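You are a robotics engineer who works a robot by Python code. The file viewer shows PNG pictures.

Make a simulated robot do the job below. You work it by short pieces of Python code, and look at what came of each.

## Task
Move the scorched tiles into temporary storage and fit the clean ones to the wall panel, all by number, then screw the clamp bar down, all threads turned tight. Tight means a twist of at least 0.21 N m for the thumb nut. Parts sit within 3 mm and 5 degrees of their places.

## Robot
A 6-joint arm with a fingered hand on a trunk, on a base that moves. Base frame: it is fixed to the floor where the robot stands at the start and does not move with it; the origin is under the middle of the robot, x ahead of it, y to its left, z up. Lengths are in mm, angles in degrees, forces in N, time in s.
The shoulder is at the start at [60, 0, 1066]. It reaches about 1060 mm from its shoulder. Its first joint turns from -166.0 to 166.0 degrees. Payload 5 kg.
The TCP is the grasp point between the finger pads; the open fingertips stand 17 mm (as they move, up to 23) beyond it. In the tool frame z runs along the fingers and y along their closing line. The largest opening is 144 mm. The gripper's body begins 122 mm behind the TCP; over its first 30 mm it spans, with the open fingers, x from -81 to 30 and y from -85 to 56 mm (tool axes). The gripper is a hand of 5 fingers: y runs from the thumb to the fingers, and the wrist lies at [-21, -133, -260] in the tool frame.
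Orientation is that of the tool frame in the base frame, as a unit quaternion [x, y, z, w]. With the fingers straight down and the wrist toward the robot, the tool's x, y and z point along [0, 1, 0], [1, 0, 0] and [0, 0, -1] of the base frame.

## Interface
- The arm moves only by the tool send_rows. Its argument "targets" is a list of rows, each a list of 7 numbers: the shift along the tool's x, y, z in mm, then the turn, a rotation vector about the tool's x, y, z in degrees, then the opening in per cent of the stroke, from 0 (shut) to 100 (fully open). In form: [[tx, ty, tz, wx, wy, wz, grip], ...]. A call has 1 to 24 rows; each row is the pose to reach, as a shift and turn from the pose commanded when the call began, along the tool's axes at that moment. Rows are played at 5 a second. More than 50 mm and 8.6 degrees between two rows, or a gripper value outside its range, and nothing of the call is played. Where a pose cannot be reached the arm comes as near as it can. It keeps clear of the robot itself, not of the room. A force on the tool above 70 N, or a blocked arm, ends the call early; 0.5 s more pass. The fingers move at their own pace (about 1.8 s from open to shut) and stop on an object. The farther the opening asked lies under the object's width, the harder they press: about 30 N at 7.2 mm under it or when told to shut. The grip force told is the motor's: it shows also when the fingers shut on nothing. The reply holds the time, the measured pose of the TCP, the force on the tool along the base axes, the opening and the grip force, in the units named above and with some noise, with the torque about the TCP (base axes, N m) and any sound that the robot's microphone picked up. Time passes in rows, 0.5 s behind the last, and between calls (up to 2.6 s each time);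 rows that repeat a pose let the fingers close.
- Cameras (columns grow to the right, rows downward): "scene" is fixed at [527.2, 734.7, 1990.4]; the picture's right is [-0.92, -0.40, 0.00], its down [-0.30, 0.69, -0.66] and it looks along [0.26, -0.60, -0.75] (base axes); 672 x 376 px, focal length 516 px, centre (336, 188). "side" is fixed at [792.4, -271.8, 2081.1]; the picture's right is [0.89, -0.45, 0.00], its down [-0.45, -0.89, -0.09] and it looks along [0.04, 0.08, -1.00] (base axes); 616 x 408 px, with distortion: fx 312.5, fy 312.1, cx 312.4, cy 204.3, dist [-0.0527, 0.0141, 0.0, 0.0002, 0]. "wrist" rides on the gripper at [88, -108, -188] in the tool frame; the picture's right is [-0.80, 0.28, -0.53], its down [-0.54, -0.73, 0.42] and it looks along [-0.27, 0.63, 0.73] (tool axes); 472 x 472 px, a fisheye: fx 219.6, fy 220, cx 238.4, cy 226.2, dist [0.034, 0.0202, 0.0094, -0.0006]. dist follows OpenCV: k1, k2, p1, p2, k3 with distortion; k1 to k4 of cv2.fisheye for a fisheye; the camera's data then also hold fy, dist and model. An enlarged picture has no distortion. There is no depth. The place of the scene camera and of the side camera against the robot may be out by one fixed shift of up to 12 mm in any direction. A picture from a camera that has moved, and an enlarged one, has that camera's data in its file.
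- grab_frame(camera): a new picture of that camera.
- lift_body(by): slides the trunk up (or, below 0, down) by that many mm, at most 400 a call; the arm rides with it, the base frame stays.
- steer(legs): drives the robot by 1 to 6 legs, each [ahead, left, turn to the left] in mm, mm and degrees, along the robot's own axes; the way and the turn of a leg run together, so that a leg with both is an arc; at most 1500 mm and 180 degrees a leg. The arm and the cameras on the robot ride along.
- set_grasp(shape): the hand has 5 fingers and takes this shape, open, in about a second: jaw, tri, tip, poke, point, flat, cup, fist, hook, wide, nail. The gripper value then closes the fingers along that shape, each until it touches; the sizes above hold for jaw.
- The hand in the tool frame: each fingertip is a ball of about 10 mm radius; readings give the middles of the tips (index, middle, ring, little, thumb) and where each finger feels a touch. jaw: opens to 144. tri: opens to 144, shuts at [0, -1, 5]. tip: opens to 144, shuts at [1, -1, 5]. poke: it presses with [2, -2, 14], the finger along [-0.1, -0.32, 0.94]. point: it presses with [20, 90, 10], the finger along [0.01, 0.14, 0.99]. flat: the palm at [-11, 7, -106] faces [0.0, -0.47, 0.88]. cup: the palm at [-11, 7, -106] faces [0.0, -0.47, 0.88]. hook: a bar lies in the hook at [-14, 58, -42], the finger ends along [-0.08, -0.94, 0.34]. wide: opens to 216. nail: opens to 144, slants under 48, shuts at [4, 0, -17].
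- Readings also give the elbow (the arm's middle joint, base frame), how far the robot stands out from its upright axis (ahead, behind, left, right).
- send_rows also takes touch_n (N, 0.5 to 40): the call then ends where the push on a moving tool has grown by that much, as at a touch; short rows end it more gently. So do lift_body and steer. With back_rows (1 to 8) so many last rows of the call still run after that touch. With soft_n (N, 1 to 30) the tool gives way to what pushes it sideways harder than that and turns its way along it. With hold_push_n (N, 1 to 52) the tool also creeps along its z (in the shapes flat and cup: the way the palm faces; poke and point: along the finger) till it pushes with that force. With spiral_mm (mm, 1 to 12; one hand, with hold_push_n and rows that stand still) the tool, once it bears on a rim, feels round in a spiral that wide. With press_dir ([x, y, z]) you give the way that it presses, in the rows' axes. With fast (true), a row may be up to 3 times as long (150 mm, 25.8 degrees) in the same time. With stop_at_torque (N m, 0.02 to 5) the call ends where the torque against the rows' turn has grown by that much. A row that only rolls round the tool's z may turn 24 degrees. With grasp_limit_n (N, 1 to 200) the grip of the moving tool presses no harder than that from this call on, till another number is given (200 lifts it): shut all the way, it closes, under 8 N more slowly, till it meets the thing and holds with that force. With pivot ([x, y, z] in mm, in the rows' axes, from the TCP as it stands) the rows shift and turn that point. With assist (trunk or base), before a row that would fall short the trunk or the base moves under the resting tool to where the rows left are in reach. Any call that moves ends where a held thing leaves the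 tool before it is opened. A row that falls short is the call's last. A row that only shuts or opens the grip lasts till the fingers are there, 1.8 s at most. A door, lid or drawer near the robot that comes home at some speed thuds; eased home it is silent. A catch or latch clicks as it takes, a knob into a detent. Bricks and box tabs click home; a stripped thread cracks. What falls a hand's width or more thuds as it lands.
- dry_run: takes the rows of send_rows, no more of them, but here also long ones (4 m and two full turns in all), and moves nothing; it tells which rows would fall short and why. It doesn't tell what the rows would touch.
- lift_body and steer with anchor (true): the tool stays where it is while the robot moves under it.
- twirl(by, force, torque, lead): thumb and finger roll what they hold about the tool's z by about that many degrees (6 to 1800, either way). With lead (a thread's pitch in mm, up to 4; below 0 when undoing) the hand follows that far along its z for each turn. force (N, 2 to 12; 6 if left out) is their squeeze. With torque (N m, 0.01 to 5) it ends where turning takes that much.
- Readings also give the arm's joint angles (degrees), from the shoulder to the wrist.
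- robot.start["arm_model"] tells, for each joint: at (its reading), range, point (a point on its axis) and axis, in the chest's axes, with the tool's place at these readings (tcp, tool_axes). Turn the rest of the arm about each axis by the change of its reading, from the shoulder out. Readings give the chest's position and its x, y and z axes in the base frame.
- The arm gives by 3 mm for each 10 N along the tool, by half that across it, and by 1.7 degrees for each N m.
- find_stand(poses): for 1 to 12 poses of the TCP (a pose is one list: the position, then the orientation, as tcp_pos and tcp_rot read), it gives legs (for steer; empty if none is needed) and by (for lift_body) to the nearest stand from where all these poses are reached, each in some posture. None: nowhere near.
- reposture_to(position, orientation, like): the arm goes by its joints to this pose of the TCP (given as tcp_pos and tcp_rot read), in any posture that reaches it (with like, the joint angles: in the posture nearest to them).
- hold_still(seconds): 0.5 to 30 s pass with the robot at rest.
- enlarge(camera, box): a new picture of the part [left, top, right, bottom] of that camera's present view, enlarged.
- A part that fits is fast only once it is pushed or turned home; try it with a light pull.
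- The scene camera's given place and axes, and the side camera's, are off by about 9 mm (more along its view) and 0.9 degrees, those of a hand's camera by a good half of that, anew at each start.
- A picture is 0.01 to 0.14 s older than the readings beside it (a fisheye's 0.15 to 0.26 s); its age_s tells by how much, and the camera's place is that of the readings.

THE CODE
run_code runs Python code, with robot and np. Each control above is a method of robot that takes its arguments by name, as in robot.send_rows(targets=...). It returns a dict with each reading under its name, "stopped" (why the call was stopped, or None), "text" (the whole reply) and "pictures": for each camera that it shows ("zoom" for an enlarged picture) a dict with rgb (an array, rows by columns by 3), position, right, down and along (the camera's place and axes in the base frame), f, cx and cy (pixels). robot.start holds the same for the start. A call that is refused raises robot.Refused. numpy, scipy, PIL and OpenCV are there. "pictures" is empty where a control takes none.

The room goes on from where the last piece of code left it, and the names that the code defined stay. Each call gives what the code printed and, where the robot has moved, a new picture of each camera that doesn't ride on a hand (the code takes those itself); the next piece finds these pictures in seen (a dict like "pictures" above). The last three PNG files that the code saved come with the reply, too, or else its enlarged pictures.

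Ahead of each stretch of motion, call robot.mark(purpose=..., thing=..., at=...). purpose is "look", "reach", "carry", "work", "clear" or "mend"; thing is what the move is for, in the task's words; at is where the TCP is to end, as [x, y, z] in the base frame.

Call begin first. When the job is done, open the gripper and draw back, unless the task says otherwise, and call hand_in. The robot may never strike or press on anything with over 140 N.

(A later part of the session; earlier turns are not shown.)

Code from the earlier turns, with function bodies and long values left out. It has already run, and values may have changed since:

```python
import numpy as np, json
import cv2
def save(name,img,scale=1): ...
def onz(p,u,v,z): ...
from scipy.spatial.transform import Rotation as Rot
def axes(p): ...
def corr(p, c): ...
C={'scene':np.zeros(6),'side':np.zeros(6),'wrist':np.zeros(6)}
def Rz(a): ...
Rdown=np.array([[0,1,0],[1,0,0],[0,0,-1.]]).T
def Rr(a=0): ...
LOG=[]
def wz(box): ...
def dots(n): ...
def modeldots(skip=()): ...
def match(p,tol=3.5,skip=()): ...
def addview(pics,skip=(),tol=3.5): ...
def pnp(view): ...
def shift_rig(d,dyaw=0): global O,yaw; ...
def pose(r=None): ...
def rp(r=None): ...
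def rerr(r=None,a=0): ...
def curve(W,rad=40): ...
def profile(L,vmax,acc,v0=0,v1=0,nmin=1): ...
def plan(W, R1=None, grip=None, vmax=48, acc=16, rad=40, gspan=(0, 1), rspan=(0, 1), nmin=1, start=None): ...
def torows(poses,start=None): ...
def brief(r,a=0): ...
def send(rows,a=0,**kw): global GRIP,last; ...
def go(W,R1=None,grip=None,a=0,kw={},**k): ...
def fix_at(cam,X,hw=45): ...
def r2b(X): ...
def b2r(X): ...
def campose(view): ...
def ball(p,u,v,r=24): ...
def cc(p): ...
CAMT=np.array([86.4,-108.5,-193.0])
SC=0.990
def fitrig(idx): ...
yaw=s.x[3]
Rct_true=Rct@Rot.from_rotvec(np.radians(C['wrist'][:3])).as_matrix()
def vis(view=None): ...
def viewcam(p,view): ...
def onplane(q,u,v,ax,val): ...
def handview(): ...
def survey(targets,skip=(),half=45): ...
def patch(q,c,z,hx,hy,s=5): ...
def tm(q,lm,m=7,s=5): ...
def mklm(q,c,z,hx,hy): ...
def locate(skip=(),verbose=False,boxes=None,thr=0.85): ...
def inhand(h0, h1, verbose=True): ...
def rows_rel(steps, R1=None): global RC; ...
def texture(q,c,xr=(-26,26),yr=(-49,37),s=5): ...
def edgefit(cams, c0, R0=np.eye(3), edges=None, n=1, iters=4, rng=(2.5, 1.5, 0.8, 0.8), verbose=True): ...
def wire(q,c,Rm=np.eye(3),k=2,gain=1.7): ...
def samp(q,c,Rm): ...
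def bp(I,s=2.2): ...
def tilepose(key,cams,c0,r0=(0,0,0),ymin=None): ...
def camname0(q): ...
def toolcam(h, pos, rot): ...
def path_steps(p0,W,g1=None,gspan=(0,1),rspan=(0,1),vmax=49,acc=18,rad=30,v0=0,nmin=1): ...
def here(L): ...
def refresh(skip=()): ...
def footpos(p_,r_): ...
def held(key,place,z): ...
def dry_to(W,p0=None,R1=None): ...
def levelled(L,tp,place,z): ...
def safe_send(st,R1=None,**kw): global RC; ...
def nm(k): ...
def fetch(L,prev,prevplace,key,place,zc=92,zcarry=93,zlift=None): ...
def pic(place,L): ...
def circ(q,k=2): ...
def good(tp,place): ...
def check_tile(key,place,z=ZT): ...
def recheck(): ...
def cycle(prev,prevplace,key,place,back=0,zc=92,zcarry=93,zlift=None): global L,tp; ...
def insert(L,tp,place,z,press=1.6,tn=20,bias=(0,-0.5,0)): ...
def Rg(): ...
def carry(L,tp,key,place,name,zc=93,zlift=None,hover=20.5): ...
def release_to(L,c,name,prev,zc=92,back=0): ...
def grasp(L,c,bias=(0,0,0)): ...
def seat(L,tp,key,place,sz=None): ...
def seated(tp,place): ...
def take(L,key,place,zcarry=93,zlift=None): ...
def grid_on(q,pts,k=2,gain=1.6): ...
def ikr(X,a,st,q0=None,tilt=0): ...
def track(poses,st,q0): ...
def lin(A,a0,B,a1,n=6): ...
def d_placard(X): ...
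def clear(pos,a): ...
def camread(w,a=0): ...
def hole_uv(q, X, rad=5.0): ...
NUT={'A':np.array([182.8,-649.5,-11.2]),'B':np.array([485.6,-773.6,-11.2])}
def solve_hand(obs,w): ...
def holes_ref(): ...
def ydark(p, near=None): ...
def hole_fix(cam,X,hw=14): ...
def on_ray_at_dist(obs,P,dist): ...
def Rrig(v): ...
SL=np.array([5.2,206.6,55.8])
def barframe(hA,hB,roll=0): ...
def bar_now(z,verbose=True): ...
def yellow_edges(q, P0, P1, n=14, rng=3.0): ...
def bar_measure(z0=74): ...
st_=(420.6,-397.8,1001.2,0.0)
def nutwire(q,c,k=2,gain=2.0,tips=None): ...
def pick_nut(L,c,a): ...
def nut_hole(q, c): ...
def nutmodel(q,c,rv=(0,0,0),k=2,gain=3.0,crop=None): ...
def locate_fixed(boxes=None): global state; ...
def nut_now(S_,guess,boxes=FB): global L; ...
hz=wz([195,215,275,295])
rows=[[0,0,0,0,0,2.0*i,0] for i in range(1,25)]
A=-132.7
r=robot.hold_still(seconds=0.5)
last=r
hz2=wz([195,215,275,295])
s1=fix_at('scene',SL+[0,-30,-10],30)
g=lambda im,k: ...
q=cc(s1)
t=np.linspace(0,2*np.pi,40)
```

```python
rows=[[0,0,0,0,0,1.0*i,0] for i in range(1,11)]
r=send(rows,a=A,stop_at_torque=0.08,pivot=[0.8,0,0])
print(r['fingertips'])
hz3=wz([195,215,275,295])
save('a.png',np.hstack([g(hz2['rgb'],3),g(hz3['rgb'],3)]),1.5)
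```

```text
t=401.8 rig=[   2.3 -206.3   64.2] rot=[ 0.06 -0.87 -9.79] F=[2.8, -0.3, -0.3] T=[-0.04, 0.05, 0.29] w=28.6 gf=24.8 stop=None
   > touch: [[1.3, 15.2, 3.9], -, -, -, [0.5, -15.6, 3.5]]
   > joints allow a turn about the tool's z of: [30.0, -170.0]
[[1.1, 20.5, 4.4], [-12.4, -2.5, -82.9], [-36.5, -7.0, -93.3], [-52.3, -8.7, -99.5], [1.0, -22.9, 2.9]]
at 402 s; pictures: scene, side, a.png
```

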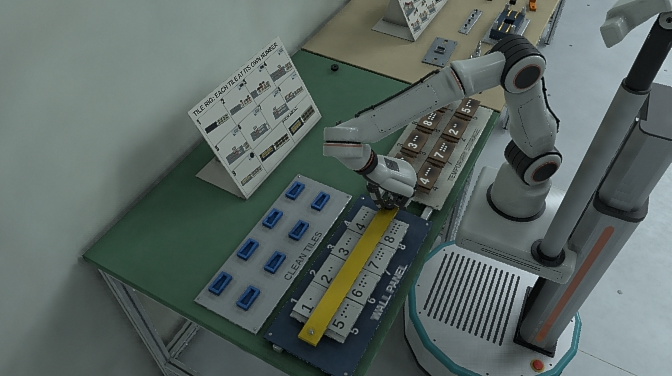

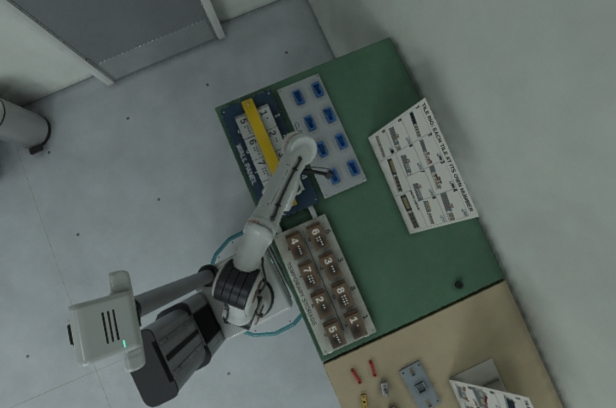

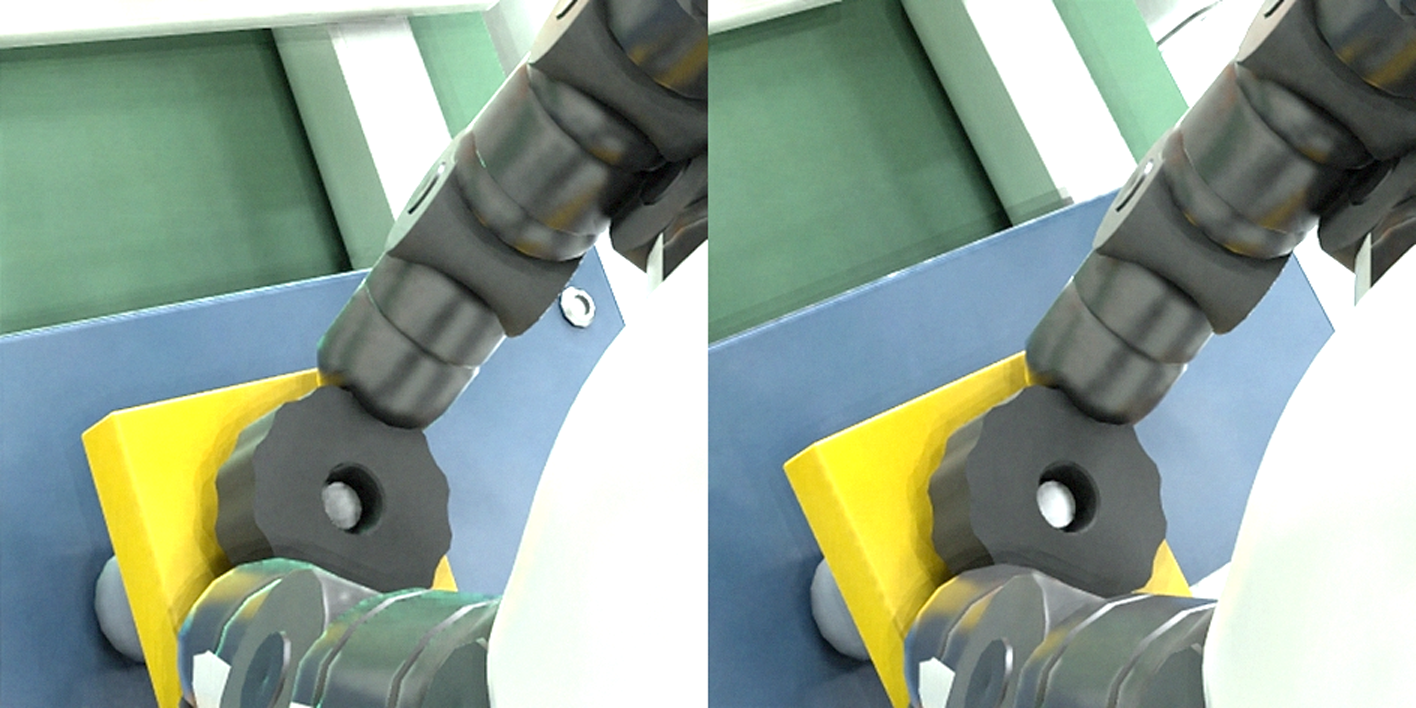

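```python
print(NUT, st_)
A=-142.5
RC=Rr(A)
p0=rp(); print(p0, rerr(None,A))
for aB in (0,-10,-20,-30,-40):
    print(aB, ikr(np.array([485.6,-773.6,-10]),aB,st_,np.array([-60,50,0,40,-50,60,60.])), clear([485.6,-773.6,-10],aB))
sB=fix_at('scene',NUT['B'],16); sB2=fix_at('side',NUT['B'],16)
save('a.png',np.hstack([nutmodel(cc(sB),NUT['B']),nutmodel(cc(sB2),NUT['B'])]),1.4)
```

```text
{'A': array([ 182.8, -649.5,  -11.2]), 'B': array([ 485.6, -773.6,  -11.2])} (420.6, -397.8, 1001.2, 0.0)
[   2.30640518 -206.26162704   64.17278717] [-0.01932014 -0.87221561  0.01432439]
0 (array([ 28.79669306,  49.55362976,   0.        ,  56.61457432,
         9.83971586,  48.69373082, -50.61235218]), np.float64(0.025294973683641093), np.float64(69.59879170346446)) (178.5, 23)
-10 (array([ 27.08855389,  47.1380487 ,   0.        ,  60.76609197,
         2.56756473,  42.59463597, -32.89896671]), np.float64(0.0007332699401517582), np.float64(75.18791538403822)) (155.9, 23)
-20 (array([ 25.20277174,  45.75585044,   0.        ,  63.12429364,
        -8.50017844,  39.65367543, -12.96502589]), np.float64(0.02272781952829872), np.float64(80.09012321550863)) (134.8, 23)
-30 (array([ 23.22917629,  45.37382772,   0.        ,  63.77335475,
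       -21.36834417,  40.41602364,   6.8622161 ]), np.float64(0.007405651400905041), np.float64(76.79149376107638)) (116.5, 23)
-40 (array([ 21.26611259,  45.97122117,   0.        ,  62.7585366 ,
       -33.20357648,  44.65691692,  23.75007492]), np.float64(0.0003483418600627524), np.float64(73.60052653723608)) (102.5, 23)
at 402 s; pictures: a.png
```

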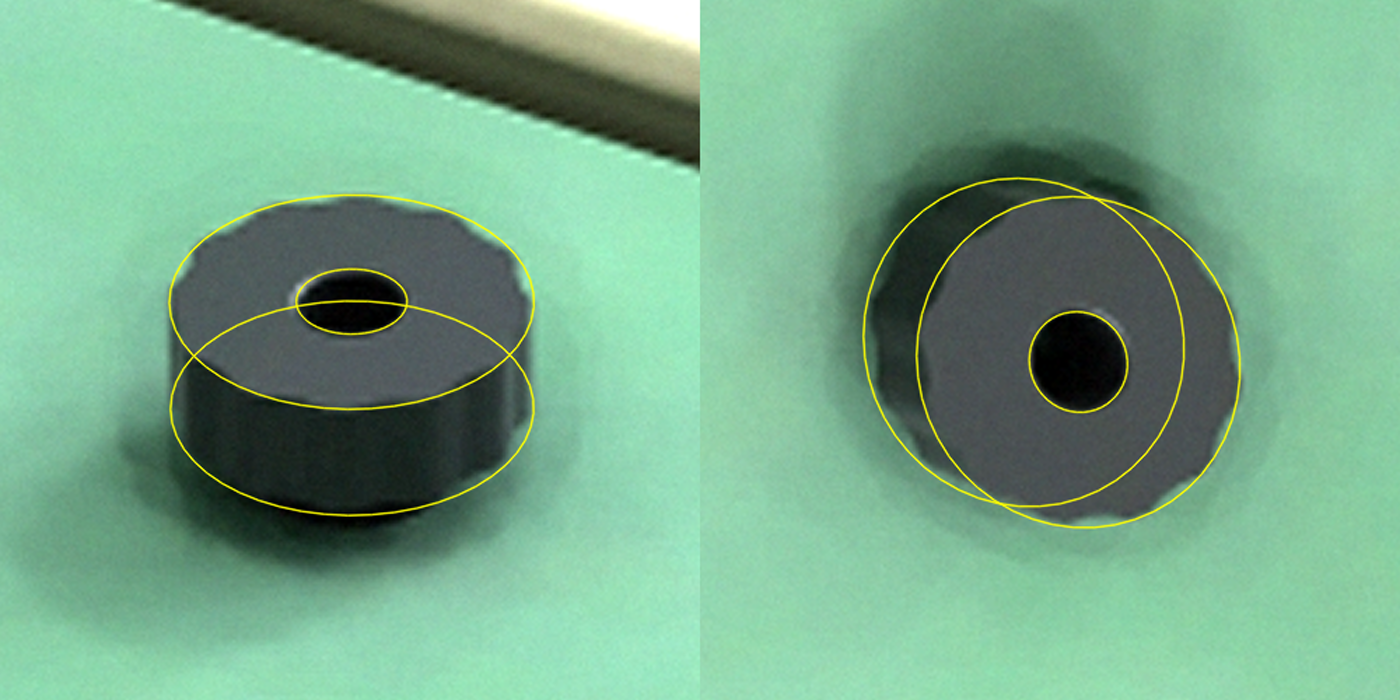

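```python
aB=-20
def evalpath(p0,st,a0,a1,q0):
    q=np.array(q0,float); pr=np.zeros(3); pf=0
    for d,f,gv in st:
        a=a0+(a1-a0)*f; q,e,m=ikr(p0+d,a,st_,q)
        print((p0+d).round(0),round(a),'step',round(np.linalg.norm(d-pr)),round(abs((f-pf)*(a1-a0)),1),q.round(0),round(e,1),clear(p0+d,a)); pr=d; pf=f
p1=p0+[0,0,26]
GRIP=31
hov=np.array([485.6,-773.6,19])-1.4*(Rz(np.radians(aB))@[1,0,0])
st=path_steps(p1,[p1+[8,-8,18],[120,-380,110],hov+[-10,12,30],hov],g1=31,rspan=(0.0,0.95),vmax=44,acc=12,rad=60,v0=10)
print(len(st)); evalpath(p1,st,A,aB,last['joint angles'])
GRIP=0
```

```text
21
[   9. -213.  102.] -140 step 15 2.6 [-41.  16.   0.  92. -50. 139. 132.] 0.0 (347.6, 23)
[  24. -235.  106.] -135 step 27 4.5 [-40.  15.   0.  93. -54. 139. 125.] 0.0 (337.3, 23)
[  45. -266.  108.] -129 step 38 6.4 [-37.  14.   0.  95. -59. 138. 117.] 0.0 (321.7, 23)
[  68. -302.  109.] -122 step 43 7.2 [-34.  12.   0.  97. -62. 134. 110.] 0.0 (305.2, 23)
[  92. -338.  109.] -115 step 43 7.2 [-31.  10.   0.  99. -65. 129. 104.] 0.0 (290.2, 23)
[ 117. -372.  108.] -108 step 43 7.2 [-28.   9.   0. 101. -66. 122.  99.] 0.0 (274.6, 23)
[ 145. -405.  105.] -100 step 43 7.2 [-24.   8.   0. 103. -67. 115.  94.] 0.0 (258.3, 23)
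[ 173. -437.  101.] -93 step 43 7.2 [-20.   8.   0. 104. -66. 106.  90.] 0.0 (230.0, 0)
[ 202. -468.   96.] -86 step 43 7.2 [-16.   8.   0. 104. -66.  97.  85.] 0.0 (197.6, 0)
[ 231. -499.   91.] -79 step 43 7.2 [-11.   8.   0. 104. -65.  88.  81.] 0.0 (167.6, 0)
[ 260. -530.   86.] -72 step 43 7.2 [ -6.   9.   0. 104. -63.  79.  76.] 0.0 (143.9, 0)
[ 289. -561.   81.] -65 step 43 7.2 [ -2.  11.   0. 103. -60.  70.  70.] 0.0 (129.1, 0)
[ 317. -592.   76.] -57 step 43 7.2 [  3.  13.   0. 100. -57.  61.  63.] 0.0 (125.8, 0)
[ 346. -623.   71.] -50 step 43 7.2 [  8.  16.   0.  97. -51.  53.  53.] 0.0 (122.1, 19)
[ 375. -655.   66.] -43 step 43 7.2 [ 12.  20.   0.  93. -44.  47.  42.] 0.0 (130.7, 19)
[ 404. -686.   61.] -36 step 43 7.2 [ 16.  25.   0.  87. -34.  42.  27.] 0.0 (134.3, 23)
[ 433. -717.   56.] -29 step 43 7.2 [ 20.  30.   0.  79. -23.  41.  10.] 0.0 (134.4, 23)
[ 459. -745.   49.] -22 step 39 6.6 [ 23.  37.   0.  70. -13.  43.  -7.] 0.0 (142.5, 23)
[ 477. -764.   38.] -20 step 28 2.1 [ 25.  42.   0.  63. -10.  44. -13.] 0.0 (145.7, 23)
[ 483. -771.   24.] -20 step 17 0.0 [ 25.  44.   0.  62. -10.  44. -14.] 0.0 (143.3, 23)
[ 484. -773.   19.] -20 step 6 0.0 [ 25.  44.   0.  62. -10.  43. -14.] 0.0 (142.7, 23)
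at 402 s; pictures: none, as the robot has not moved
```

```python
R0=pose([l for l in LOG if l['clock']==397.6][0])[1]; U,_,Vt=np.linalg.svd(R0); RC=U@Vt@Rot.from_rotvec([0,0,np.radians(10)]).as_matrix()
robot.mark(purpose="clear",thing="thumb nut",at=r2b(p1).round(0).tolist())
r=send(rows_rel([([0,0,0],0,31),([0,0,5],0,31),([0,0,14],0,31),([0,0,26],0,31)]),a=A)
robot.mark(purpose="reach",thing="second thumb nut",at=r2b([485.6,-773.6,-8]).round(0).tolist())
p1=rp()
st=path_steps(p1,[p1+[8,-8,18],[120,-380,110],hov+[-10,12,30],hov],g1=31,rspan=(0.0,0.95),vmax=44,acc=12,rad=60,v0=10)
r=safe_send(st,Rr(aB),a=aB)
r=robot.hold_still(seconds=0.5); last=r; LOG.append(r); brief(r,aB)
w=robot.grab_frame(camera='wrist')['pictures']['wrist']; hz=wz([185,225,265,305])
print(camread(w,aB))
save('a.png',w['rgb'],2); save('b.png',g(hz['rgb'],2.5),1.5)
```

```text
t=403.8 rig=[   3.5 -205.5   89.7] rot=[ 0.08 -0.66 -0.55] F=[-0.1, -0.2, 0.5] T=[0.01, -0.01, 0.0] w=46.1 gf=0.1 stop=None
   > joints allow a turn about the tool's z of: [30.0, -170.0]
t=409.1 rig=[ 478.4 -777.4   19. ] rot=[ 0.23 -0.11 -0.26] F=[0.4, -0.2, 0.1] T=[-0.03, -0.03, 0.02] w=46.0 gf=0.0 stop=None
   > joints allow a turn about the tool's z of: [70.0, -50.0]
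t=409.6 rig=[ 478.4 -777.4   18.8] rot=[ 0.25  0.05 -0.26] F=[0.0, 0.4, 0.1] T=[0.0, 0.04, 0.0] w=46.0 gf=0.1 stop=None
   > mean force: [-0.28, 0.43, -0.16]
(array([ 477.40831444, -778.02759171,   18.32458229]), array([ 0.10308703,  0.05709381, -0.18375014]))
at 410 s; pictures: scene, side, a.png, b.png
```

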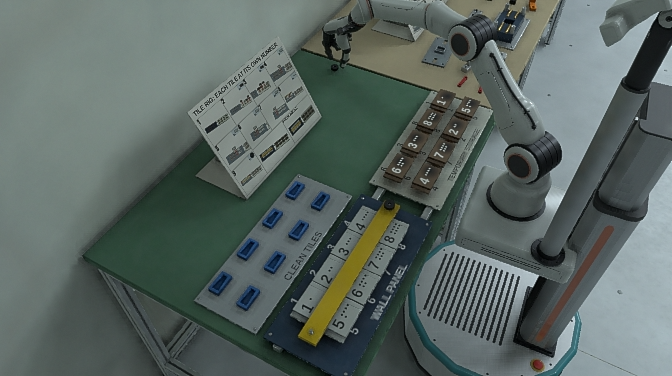

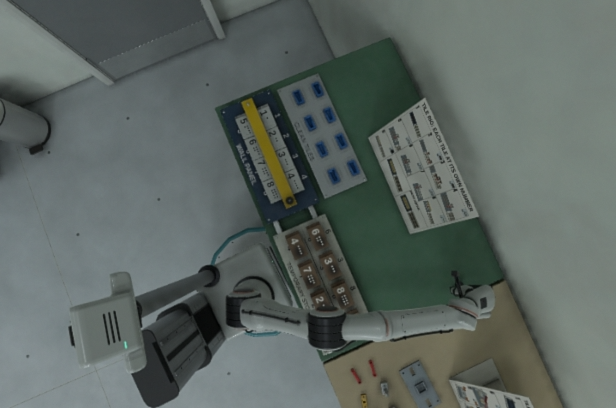

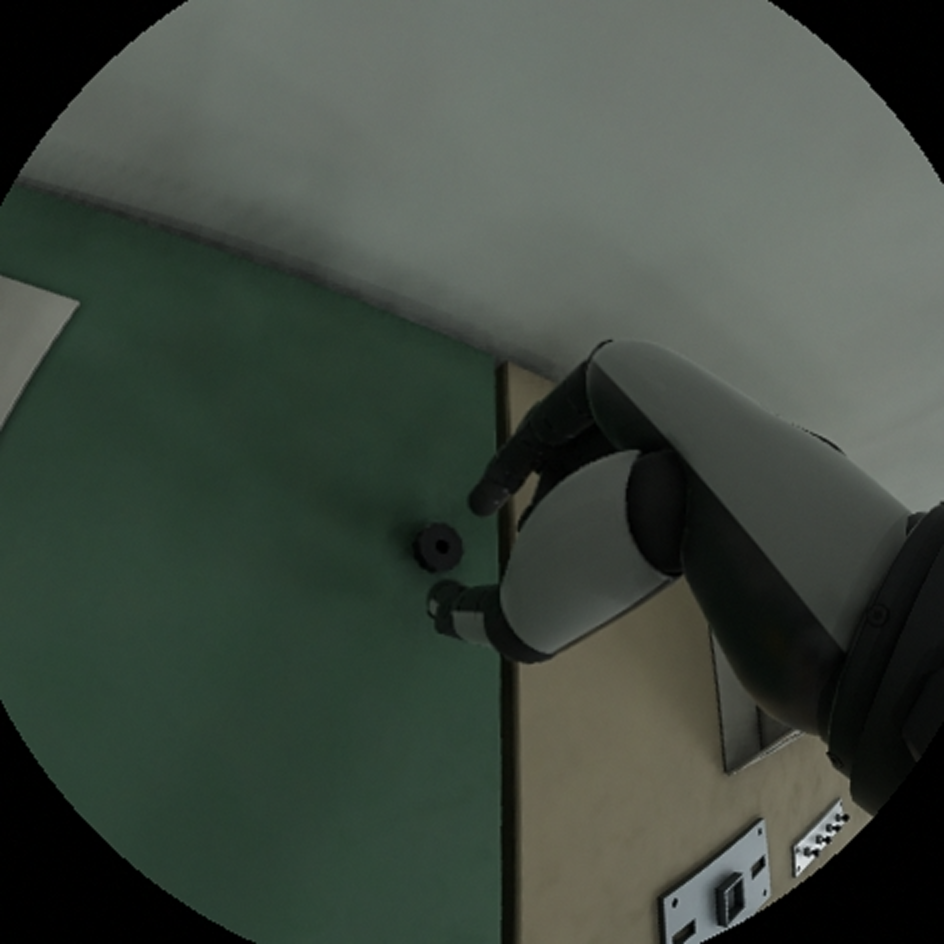

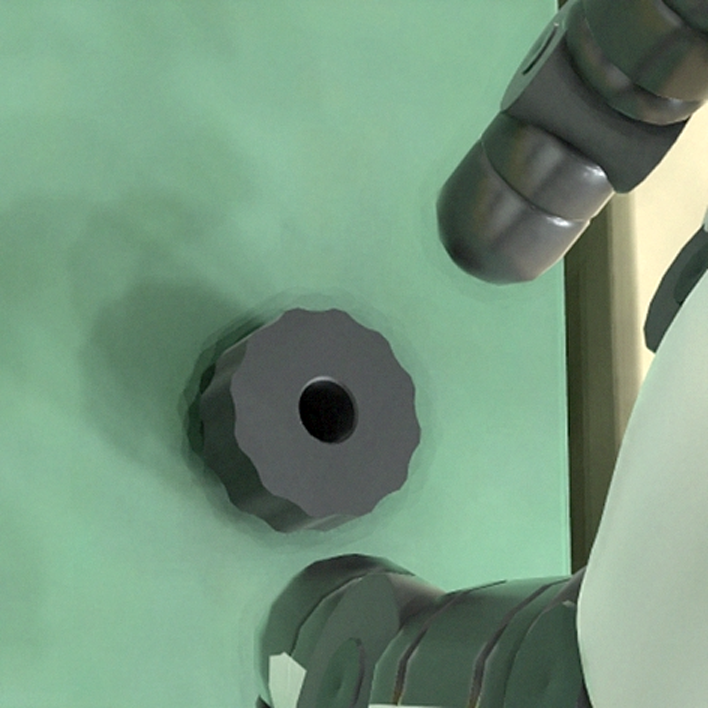

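```python
def Lread(w):
    q=cc(w); Rt=Rz(yaw).T@axes(q)@Rct_true.T
    pos=b2r(q['position'])-Rt@CAMT/SC
    return dict(pos=pos,rot=np.degrees(Rot.from_matrix(Rt@Rdown.T).as_rotvec()),c=C['wrist'],Rt=Rt)
L=Lread(w); print(L['pos'],L['rot'])
hq=cc(hz)
c0=b2r(onz(hq,328/1.5,410/1.5,r2b(NUT['B'])[2])); a=nut_hole(hq,c0); cn=b2r(onz(hq,*a,r2b(NUT['B'])[2])); print(cn, cn-L['pos'])
# crest points read from the picture
cr=np.array([[296,309],[338,310],[377,332],[411,376],[421,430],[406,484],[368,514],[318,517],[268,492],[238,443],[231,388],[247,341]])/1.5-1/6
from scipy.optimize import least_squares
for zz in (-14,-11.2,-8):
    P=np.array([b2r(onz(hq,u,v,r2b([485,-773,zz])[2])) for u,v in cr])[:,:2]
    s=least_squares(lambda x:np.hypot(*(P-x[:2]).T)-x[2],[*P.mean(0),15]); print(zz,s.x.round(2),np.abs(s.fun).max().round(2))
save('a.png',nutmodel(hq,cn,crop=300),1.4)
sB=fix_at('scene',NUT['B']+[0,0,20],24); q=cc(sB)
t=np.linspace(0,2*np.pi,30); ty=Rz(np.radians(aB))@[1,0,0]; tx=Rz(np.radians(aB))@[0,1,0]
save('b.png',g(sB['rgb'],2),1.5)
```

```text
[ 477.40017236 -778.03389019   18.32936376] [  0.09208202   0.07451195 -20.18374306]
[ 483.71989502 -774.84242028  -11.2       ] [  6.31972266   3.19146991 -29.52936376]
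-14 [ 484.86 -776.41   15.33] 0.2
-11.2 [ 483.88 -774.96   15.14] 0.19
-8 [ 482.75 -773.3    14.92] 0.19
at 410 s; pictures: a.png, b.png
```

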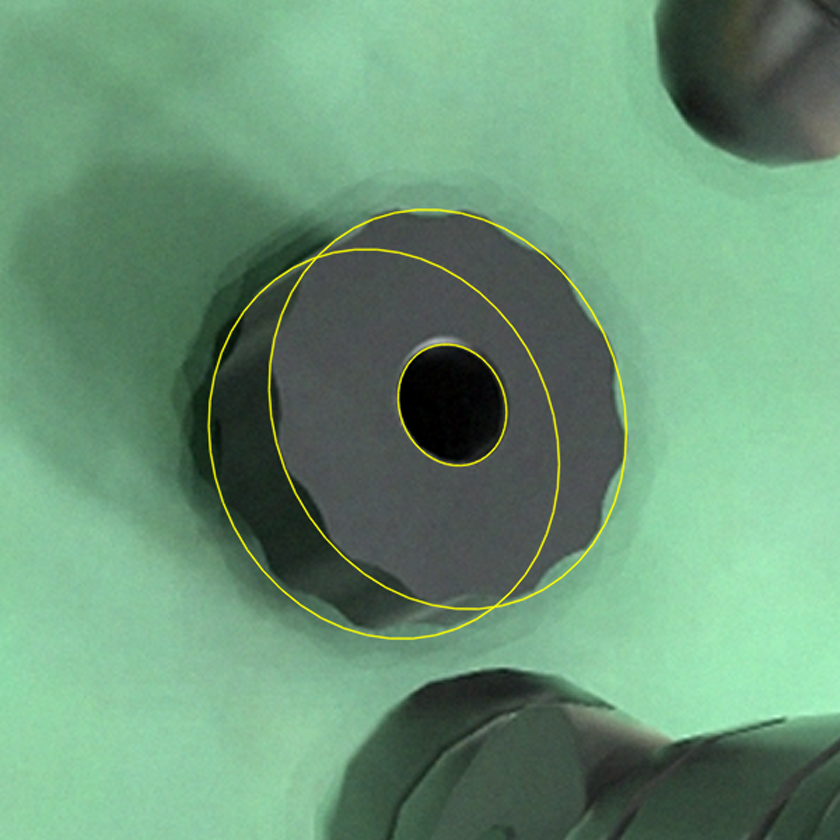

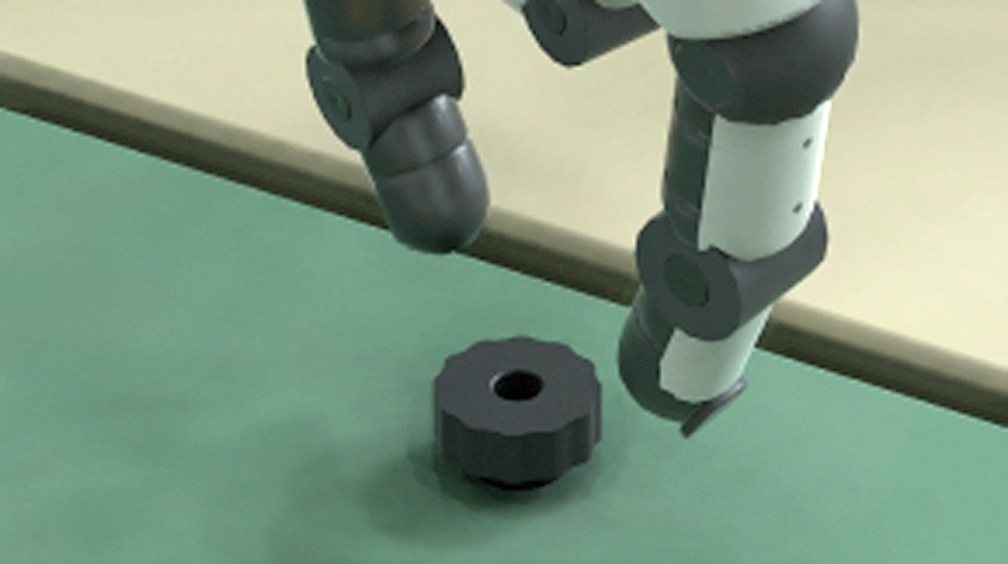

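```python
cn=np.array([483.85,-774.95,-11.2])
r=pick_nut(L,cn,aB)
hz=wz([195,215,275,295]); w=robot.grab_frame(camera='wrist')['pictures']['wrist']; L=Lread(w); hq=cc(hz)
a=nut_hole(hq,L['pos']+[0.5,0,-5]); c2=b2r(onz(hq,*a,r2b(NUT['B'])[2])); print(L['pos'],c2,(c2-L['pos'])@tx,(c2-L['pos'])@ty,(c2-L['pos'])[2])
save('a.png',nutmodel(hq,c2,crop=300),1.4)
```

```text
t=411.6 rig=[ 485.4 -774.1   -7.3] rot=[ 0.32 -0.05 -0.26] F=[-0.1, -0.6, 1.3] T=[-0.02, -0.02, -0.02] w=46.0 gf=0.1 stop=stopped in row 6: the force on the tool changed by as much as was asked; the commanded pose now lies on the row's line, as far along as the tool got
   > touch: [[4.0, 34.9, 18.1], -, -, -, -]
   > joints allow a turn about the tool's z of: [70.0, -50.0]
   > stopped in row 6: the force on the tool changed by as much as was asked; the commanded pose now lies on the row's line, as far along as the tool got
t=413.1 rig=[ 485.3 -774.2   -7.4] rot=[ 0.32 -0.05 -0.26] F=[0.4, 0.4, 1.5] T=[-0.01, -0.02, -0.04] w=28.1 gf=10.1 stop=None
   > mean force: [0.29, -0.08, 1.4]
   > touch: [[0.2, 15.3, 6.9], -, -, -, [0.3, -16.5, 3.8]]
   > joints allow a turn about the tool's z of: [70.0, -50.0]
[[1.6, 20.7, 4.8], [-11.2, -5.0, -70.3], [-35.8, -9.1, -81.5], [-51.3, -11.1, -90.1], [0.9, -25.1, 4.0]]
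[ 484.86264599 -774.38498644   -6.27444821] [ 485.8970613  -774.79942633  -11.2       ] -0.035655229567922164 1.113779222319655 -4.925551788943897
at 413 s; pictures: scene, side, a.png
```

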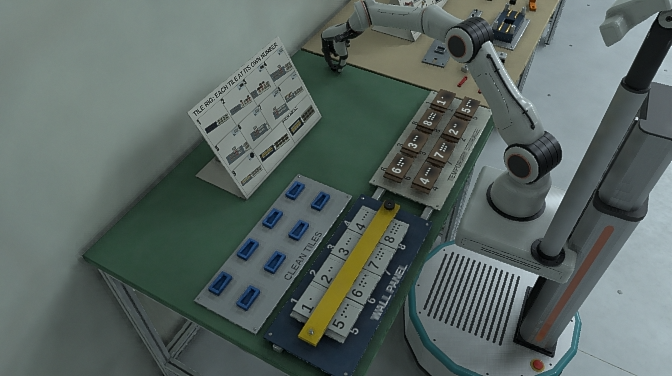

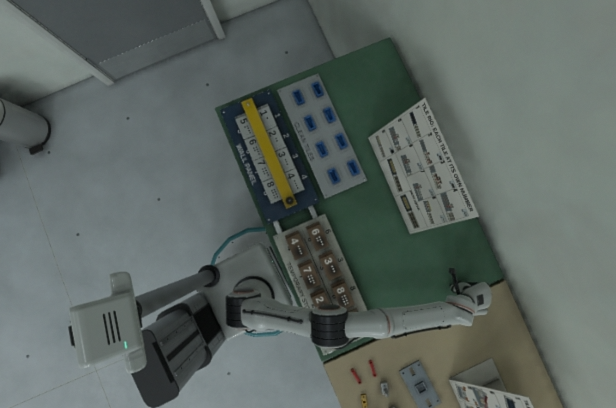

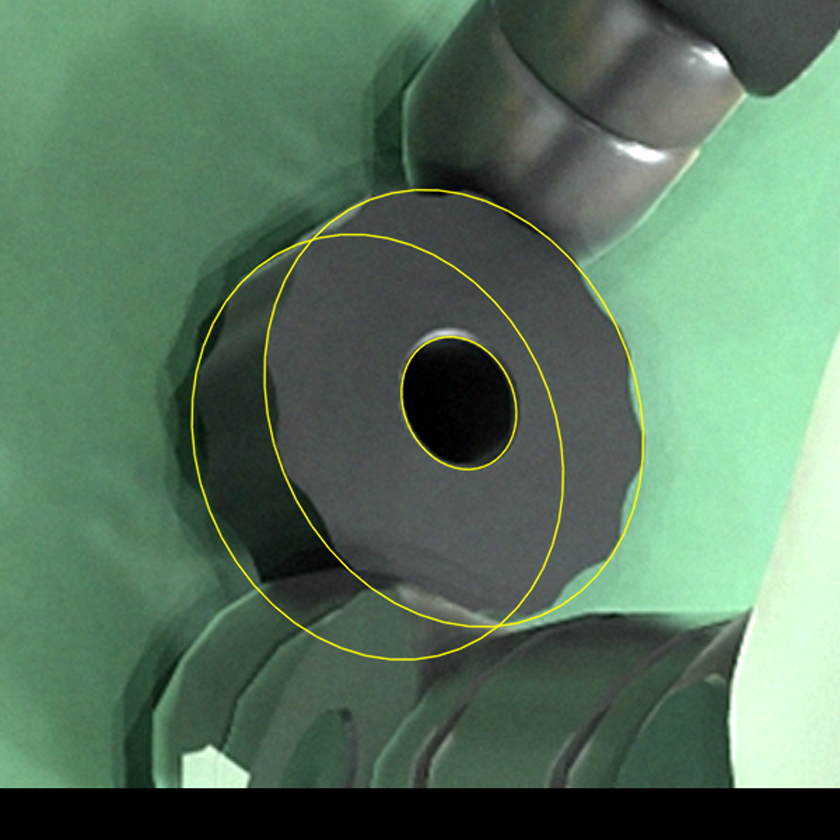

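```python
for a_ in (60,50,40,30,20,10,0,-10,-20,-30):
    q,e,m=ikr(SL+[0,0,9],a_,st_,np.array([-75,50,0,50,20,40,0.])); print(a_,q.round(0),round(e,1),round(m,1))
aL=35
p0=rp()
hov=SL+[0,0,30]-1.2*(Rz(np.radians(aL))@[1,0,0])
st=path_steps(p0,[p0+[0,0,35],[285,-535,80],hov+[12,-30,18],hov],g1=0,rspan=(0.05,0.9),vmax=66,acc=13,rad=70)
print(len(st)); evalpath(p0,st,aB,aL,last['joint angles'])
```

```text
60 [-63.  31.   0.  77. -18.  42.   1.] 0.0 87.1
50 [-65.  31.   0.  77. -30.  45.  18.] 0.0 84.8
40 [-68.  32.   0.  75. -40.  51.  33.] 0.0 84.6
30 [-69.  34.   0.  72. -48.  59.  43.] 0.0 83.7
20 [-71.  37.   0.  67. -54.  68.  51.] 0.0 80.3
10 [-72.  41.   0.  61. -59.  78.  56.] 0.0 73.7
0 [-73.  45.   0.  53. -64.  89.  58.] 0.0 63.6
-10 [-74.  51.   0.  43. -69. 102.  59.] 0.0 48.5
-20 [-74.  61.   0.  26. -78. 120.  54.] 0.0 22.1
-30 [-74.  66.   0.  18. -83. 132.  53.] 17.4 9.2
23
[ 485. -774.   -1.] -20 step 6 0.0 [ 25.  45.   0.  63.  -9.  41. -13.] 0.0 (137.7, 23)
[ 483. -772.   16.] -20 step 18 0.0 [ 25.  44.   0.  62.  -9.  43. -14.] 0.0 (141.3, 23)
[ 466. -751.   29.] -20 step 30 0.0 [ 24.  39.   0.  69. -10.  41. -11.] 0.0 (139.3, 23)
[ 439. -719.   39.] -18 step 43 2.3 [ 23.  32.   0.  78.  -8.  38. -12.] 0.0 (147.4, 23)
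[ 404. -678.   49.] -15 step 55 3.1 [ 21.  25.   0.  88.  -6.  35. -14.] 0.0 (143.9, 4)
[ 364. -630.   59.] -11 step 64 3.6 [ 18.  17.   0.  98.  -4.  33. -15.] 0.0 (102.0, 3)
[ 324. -581.   70.] -7 step 64 3.6 [ 14.   9.   0. 107.  -4.  32. -15.] 0.0 (75.4, 1)
[ 289. -528.   77.] -4 step 64 3.6 [ 10.   2.   0. 113.  -5.  32. -13.] 0.0 (84.9, 1)
[ 262. -471.   82.] 0 step 64 3.6 [  3.  -2.   0. 118.  -8.  32.  -8.] 0.0 (106.8, 7)
[ 238. -411.   84.] 4 step 64 3.6 [ -4.  -5.   0. 121. -13.  32.  -1.] 0.0 (128.9, 7)
[ 216. -351.   86.] 7 step 64 3.6 [-12.  -7.   0. 122. -19.  33.   7.] 0.0 (150.4, 7)
[ 193. -292.   88.] 11 step 64 3.6 [-20.  -7.   0. 122. -24.  35.  15.] 0.0 (172.1, 7)
[ 170. -232.   90.] 15 step 64 3.6 [-28.  -6.   0. 121. -29.  37.  22.] 0.0 (194.0, 7)
[ 148. -172.   92.] 18 step 64 3.6 [-36.  -4.   0. 118. -33.  38.  27.] 0.0 (216.2, 7)
[ 125. -112.   94.] 22 step 64 3.6 [-43.  -1.   0. 114. -36.  40.  31.] 0.0 (238.5, 7)
[103. -53.  96.] 26 step 64 3.6 [-49.   3.   0. 109. -38.  42.  34.] 0.0 (264.9, 7)
[80.  7. 98.] 29 step 64 3.6 [-54.   8.   0. 103. -39.  45.  34.] 0.0 (303.5, 7)
[ 58.  67. 100.] 33 step 64 3.6 [-59.  14.   0.  96. -40.  47.  34.] 0.0 (345.7, 16)
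[ 38. 118. 102.] 35 step 55 2.2 [-63.  20.   0.  88. -40.  50.  33.] 0.0 (380.5, 16)
[ 23. 158. 101.] 35 step 43 0.0 [-65.  25.   0.  81. -42.  54.  34.] 0.0 (410.0, 16)
[ 12. 186.  97.] 35 step 30 0.0 [-67.  29.   0.  75. -43.  56.  35.] 0.0 (430.4, 16)
[  6. 201.  89.] 35 step 18 0.0 [-68.  31.   0.  73. -44.  57.  36.] 0.0 (439.6, 16)
[  4. 206.  86.] 35 step 6 0.0 [-69.  32.   0.  72. -44.  57.  36.] 0.0 (442.7, 16)
at 413 s; pictures: none, as the robot has not moved
```

```python
aL=45
RC=Rz(yaw)@Rot.from_rotvec(np.radians([0.28,-0.02,-0.26])).as_matrix()@Rz(yaw).T@Rr(aB)
hov=SL+[0,0,31]-1.2*(Rz(np.radians(aL))@[1,0,0])
robot.mark(purpose="carry",thing="second thumb nut",at=r2b(SL+[0,0,14]).round(0).tolist())
st=path_steps(p0,[p0+[0,0,35],[280,-540,80],hov+[12,-30,18],hov],g1=0,rspan=(0.05,0.9),vmax=64,acc=13,rad=70)
print(len(st))
r=safe_send(st,Rr(aL),a=aL,fast=True)
r=robot.hold_still(seconds=0.5); last=r; LOG.append(r); brief(r,aL)
w=robot.grab_frame(camera='wrist')['pictures']['wrist']
save('b.png',w['rgb'],2)
```

```text
23
t=418.8 rig=[  7.3 206.6  85.5] rot=[ 0.11 -0.04 -0.21] F=[1.0, -0.1, -0.7] T=[0.0, 0.0, 0.01] w=26.1 gf=10.1 stop=None
   > touch: [[0.1, 14.2, 5.0], -, -, -, [1.9, -15.7, 3.8]]
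   > joints allow a turn about the tool's z of: [60.0, -90.0]
t=419.3 rig=[  7.1 206.7  85.3] rot=[ 0.07 -0.15 -0.21] F=[0.2, -0.6, -0.1] T=[-0.01, 0.01, 0.0] w=26.1 gf=10.0 stop=None
   > mean force: [0.16, -0.07, -0.4]
   > touch: [[-0.2, 14.5, 5.3], -, -, -, [1.2, -14.4, 4.0]]
at 419 s; pictures: scene, side, b.png
```

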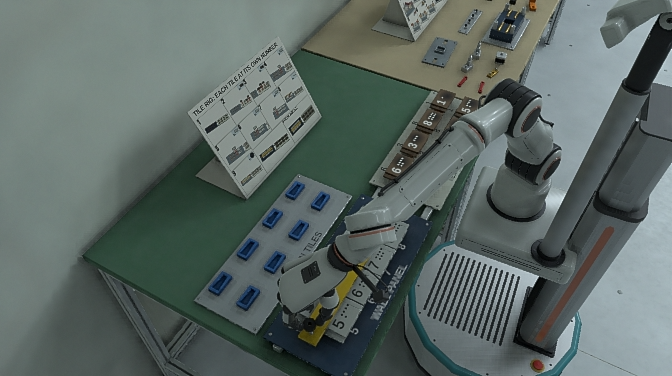

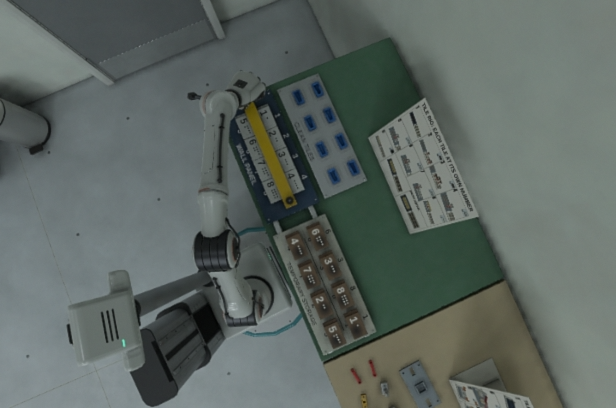

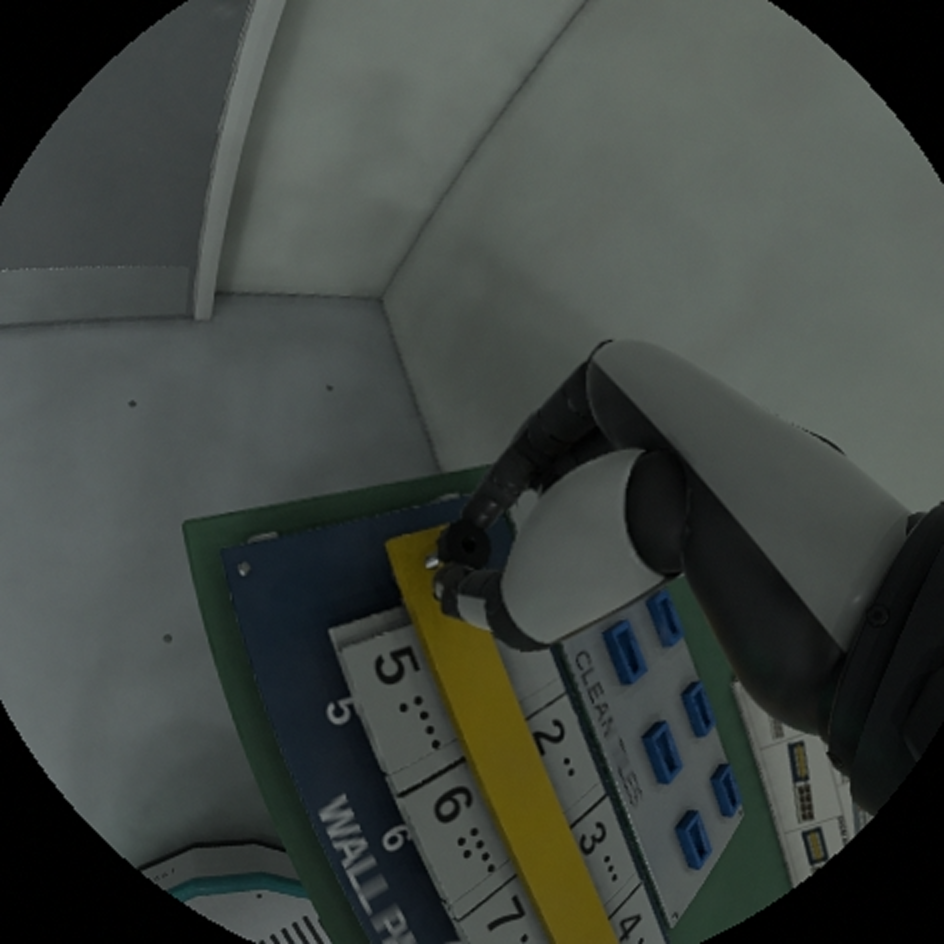

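```python
B3=[[95,250,225,380],[130,330,260,460],[270,270,400,400],[290,350,400,460],[100,240,180,320]]
print(r['fingertips'])
cn=nut_now(SL,np.array([0.8,0.8,-5]),boxes=B3)
hzB=wz([195,235,265,305]); sqB=fix_at('scene',SL+[0,0,12],22)
save('b.png',g(hzB['rgb'],3),1.8); save('c.png',g(sqB['rgb'],2.2),1.8)
```

```text
[[-0.4, 21.4, 6.3], [-12.0, -3.4, -83.5], [-36.1, -8.0, -92.9], [-52.0, -7.8, -99.1], [0.9, -23.7, 4.4]]
   seen [  7.96 204.85  85.74] [-0.2  -0.07 44.76] n=8 med=0.08 out=0 | seen-read [ 0.5 -1.6 -0.2] [ 0.01  0.03 -0.07]
   nut [ 2.72 -0.53 26.58] [0.01 0.01] in hand [-0.03  1.22 -3.35] [293.3 329.1]
at 419 s; pictures: a.png, b.png, c.png
```

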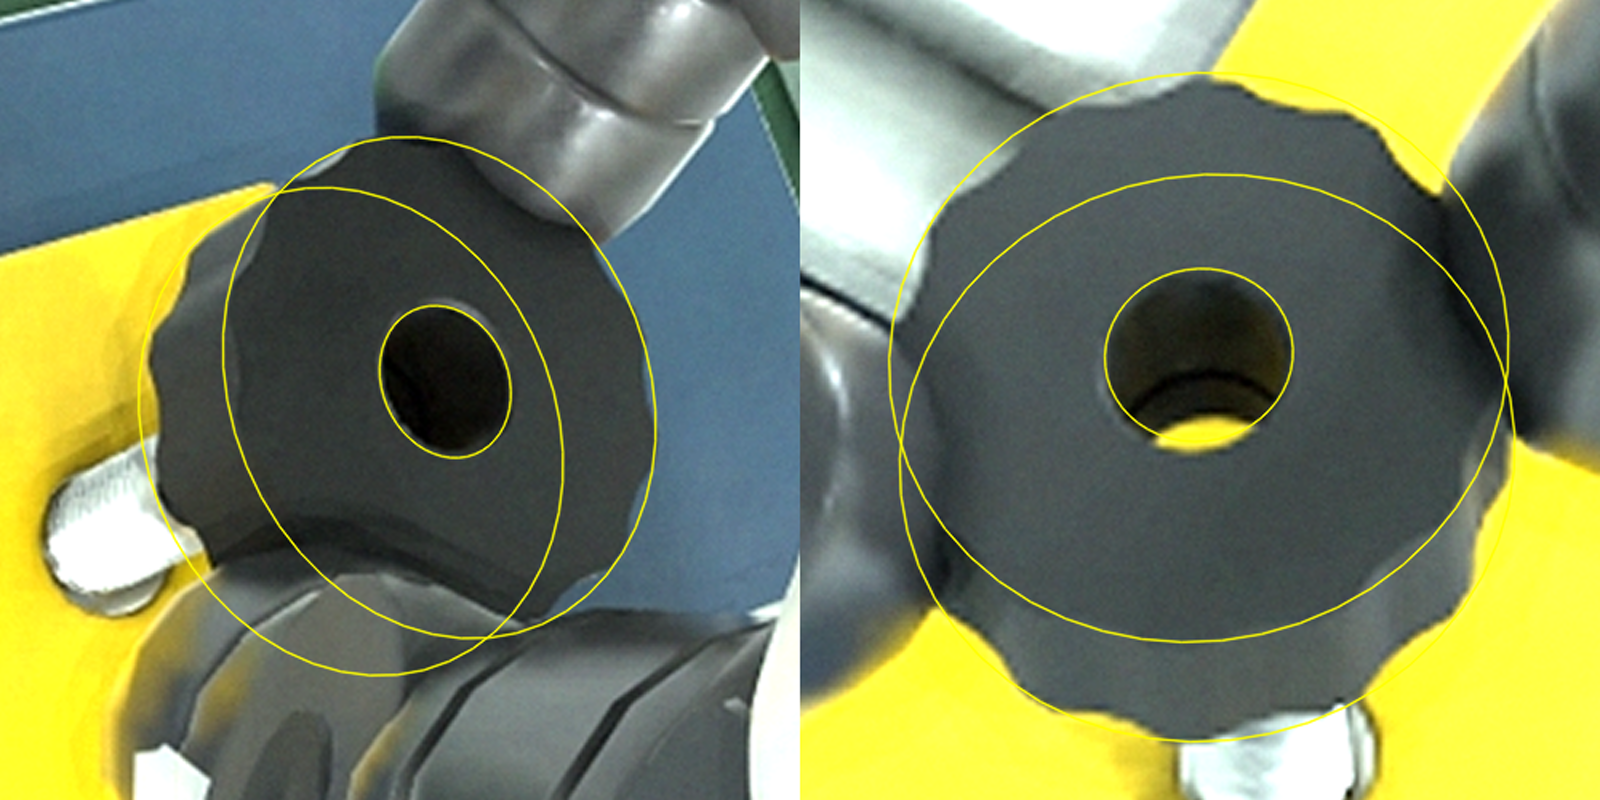

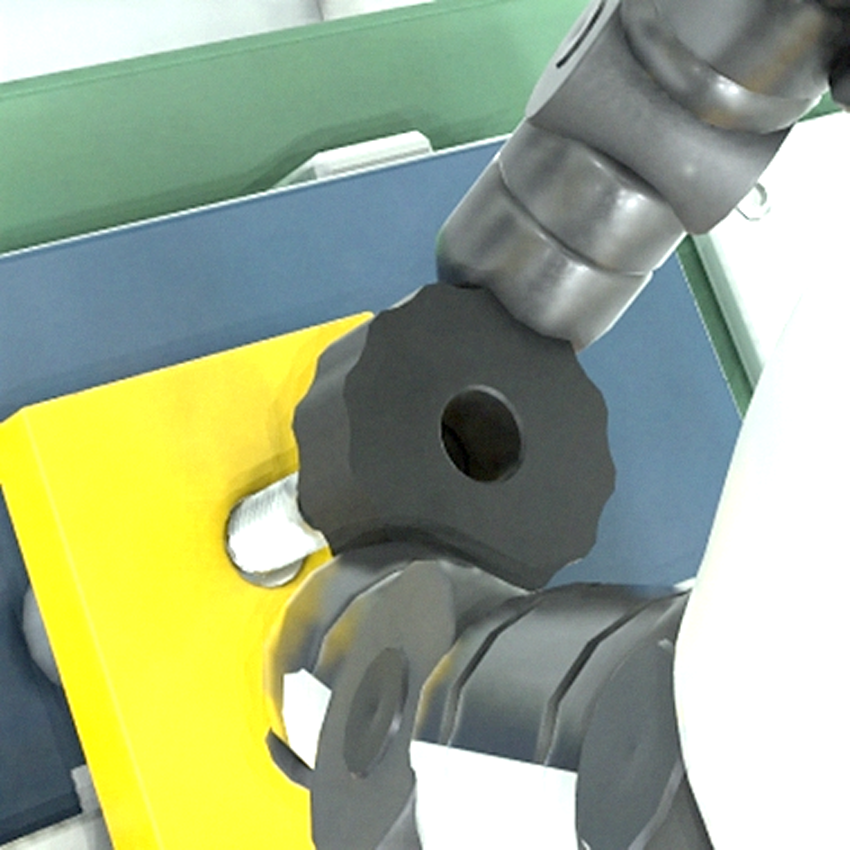

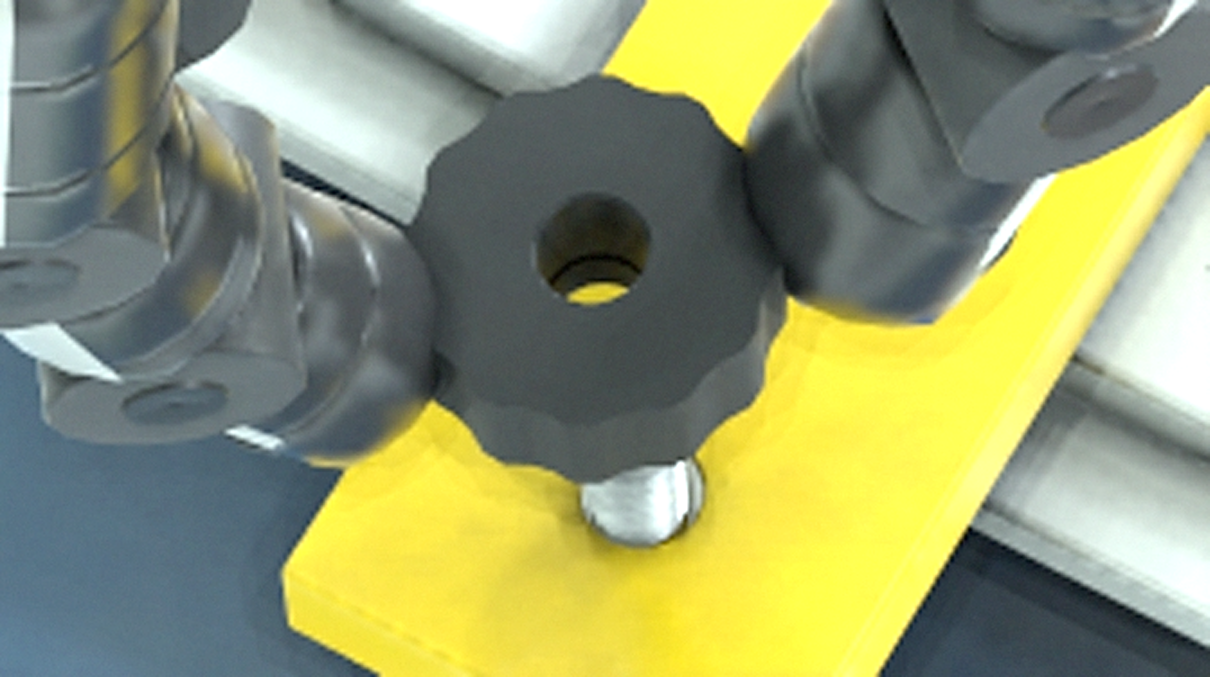

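```python
hqB=corr(hzB,L['c']); sqq=cc(sqB)
def up(q,k,gain,crop):
    im=cv2.resize(g(q['rgb'],gain),None,fx=k,fy=k,interpolation=cv2.INTER_CUBIC); x0,y0,x1,y1=crop
    return im[y0*k:y1*k,x0*k:x1*k]
print(hzB['rgb'].shape,sqB['rgb'].shape)
save('a.png',up(hzB,5,4.5,(150,145,350,345)),1); save('b.png',up(sqB,4,2.8,(210,25,460,315)),1)
```

```text
(472, 472, 3) (376, 672, 3)
at 419 s; pictures: a.png, b.png
```

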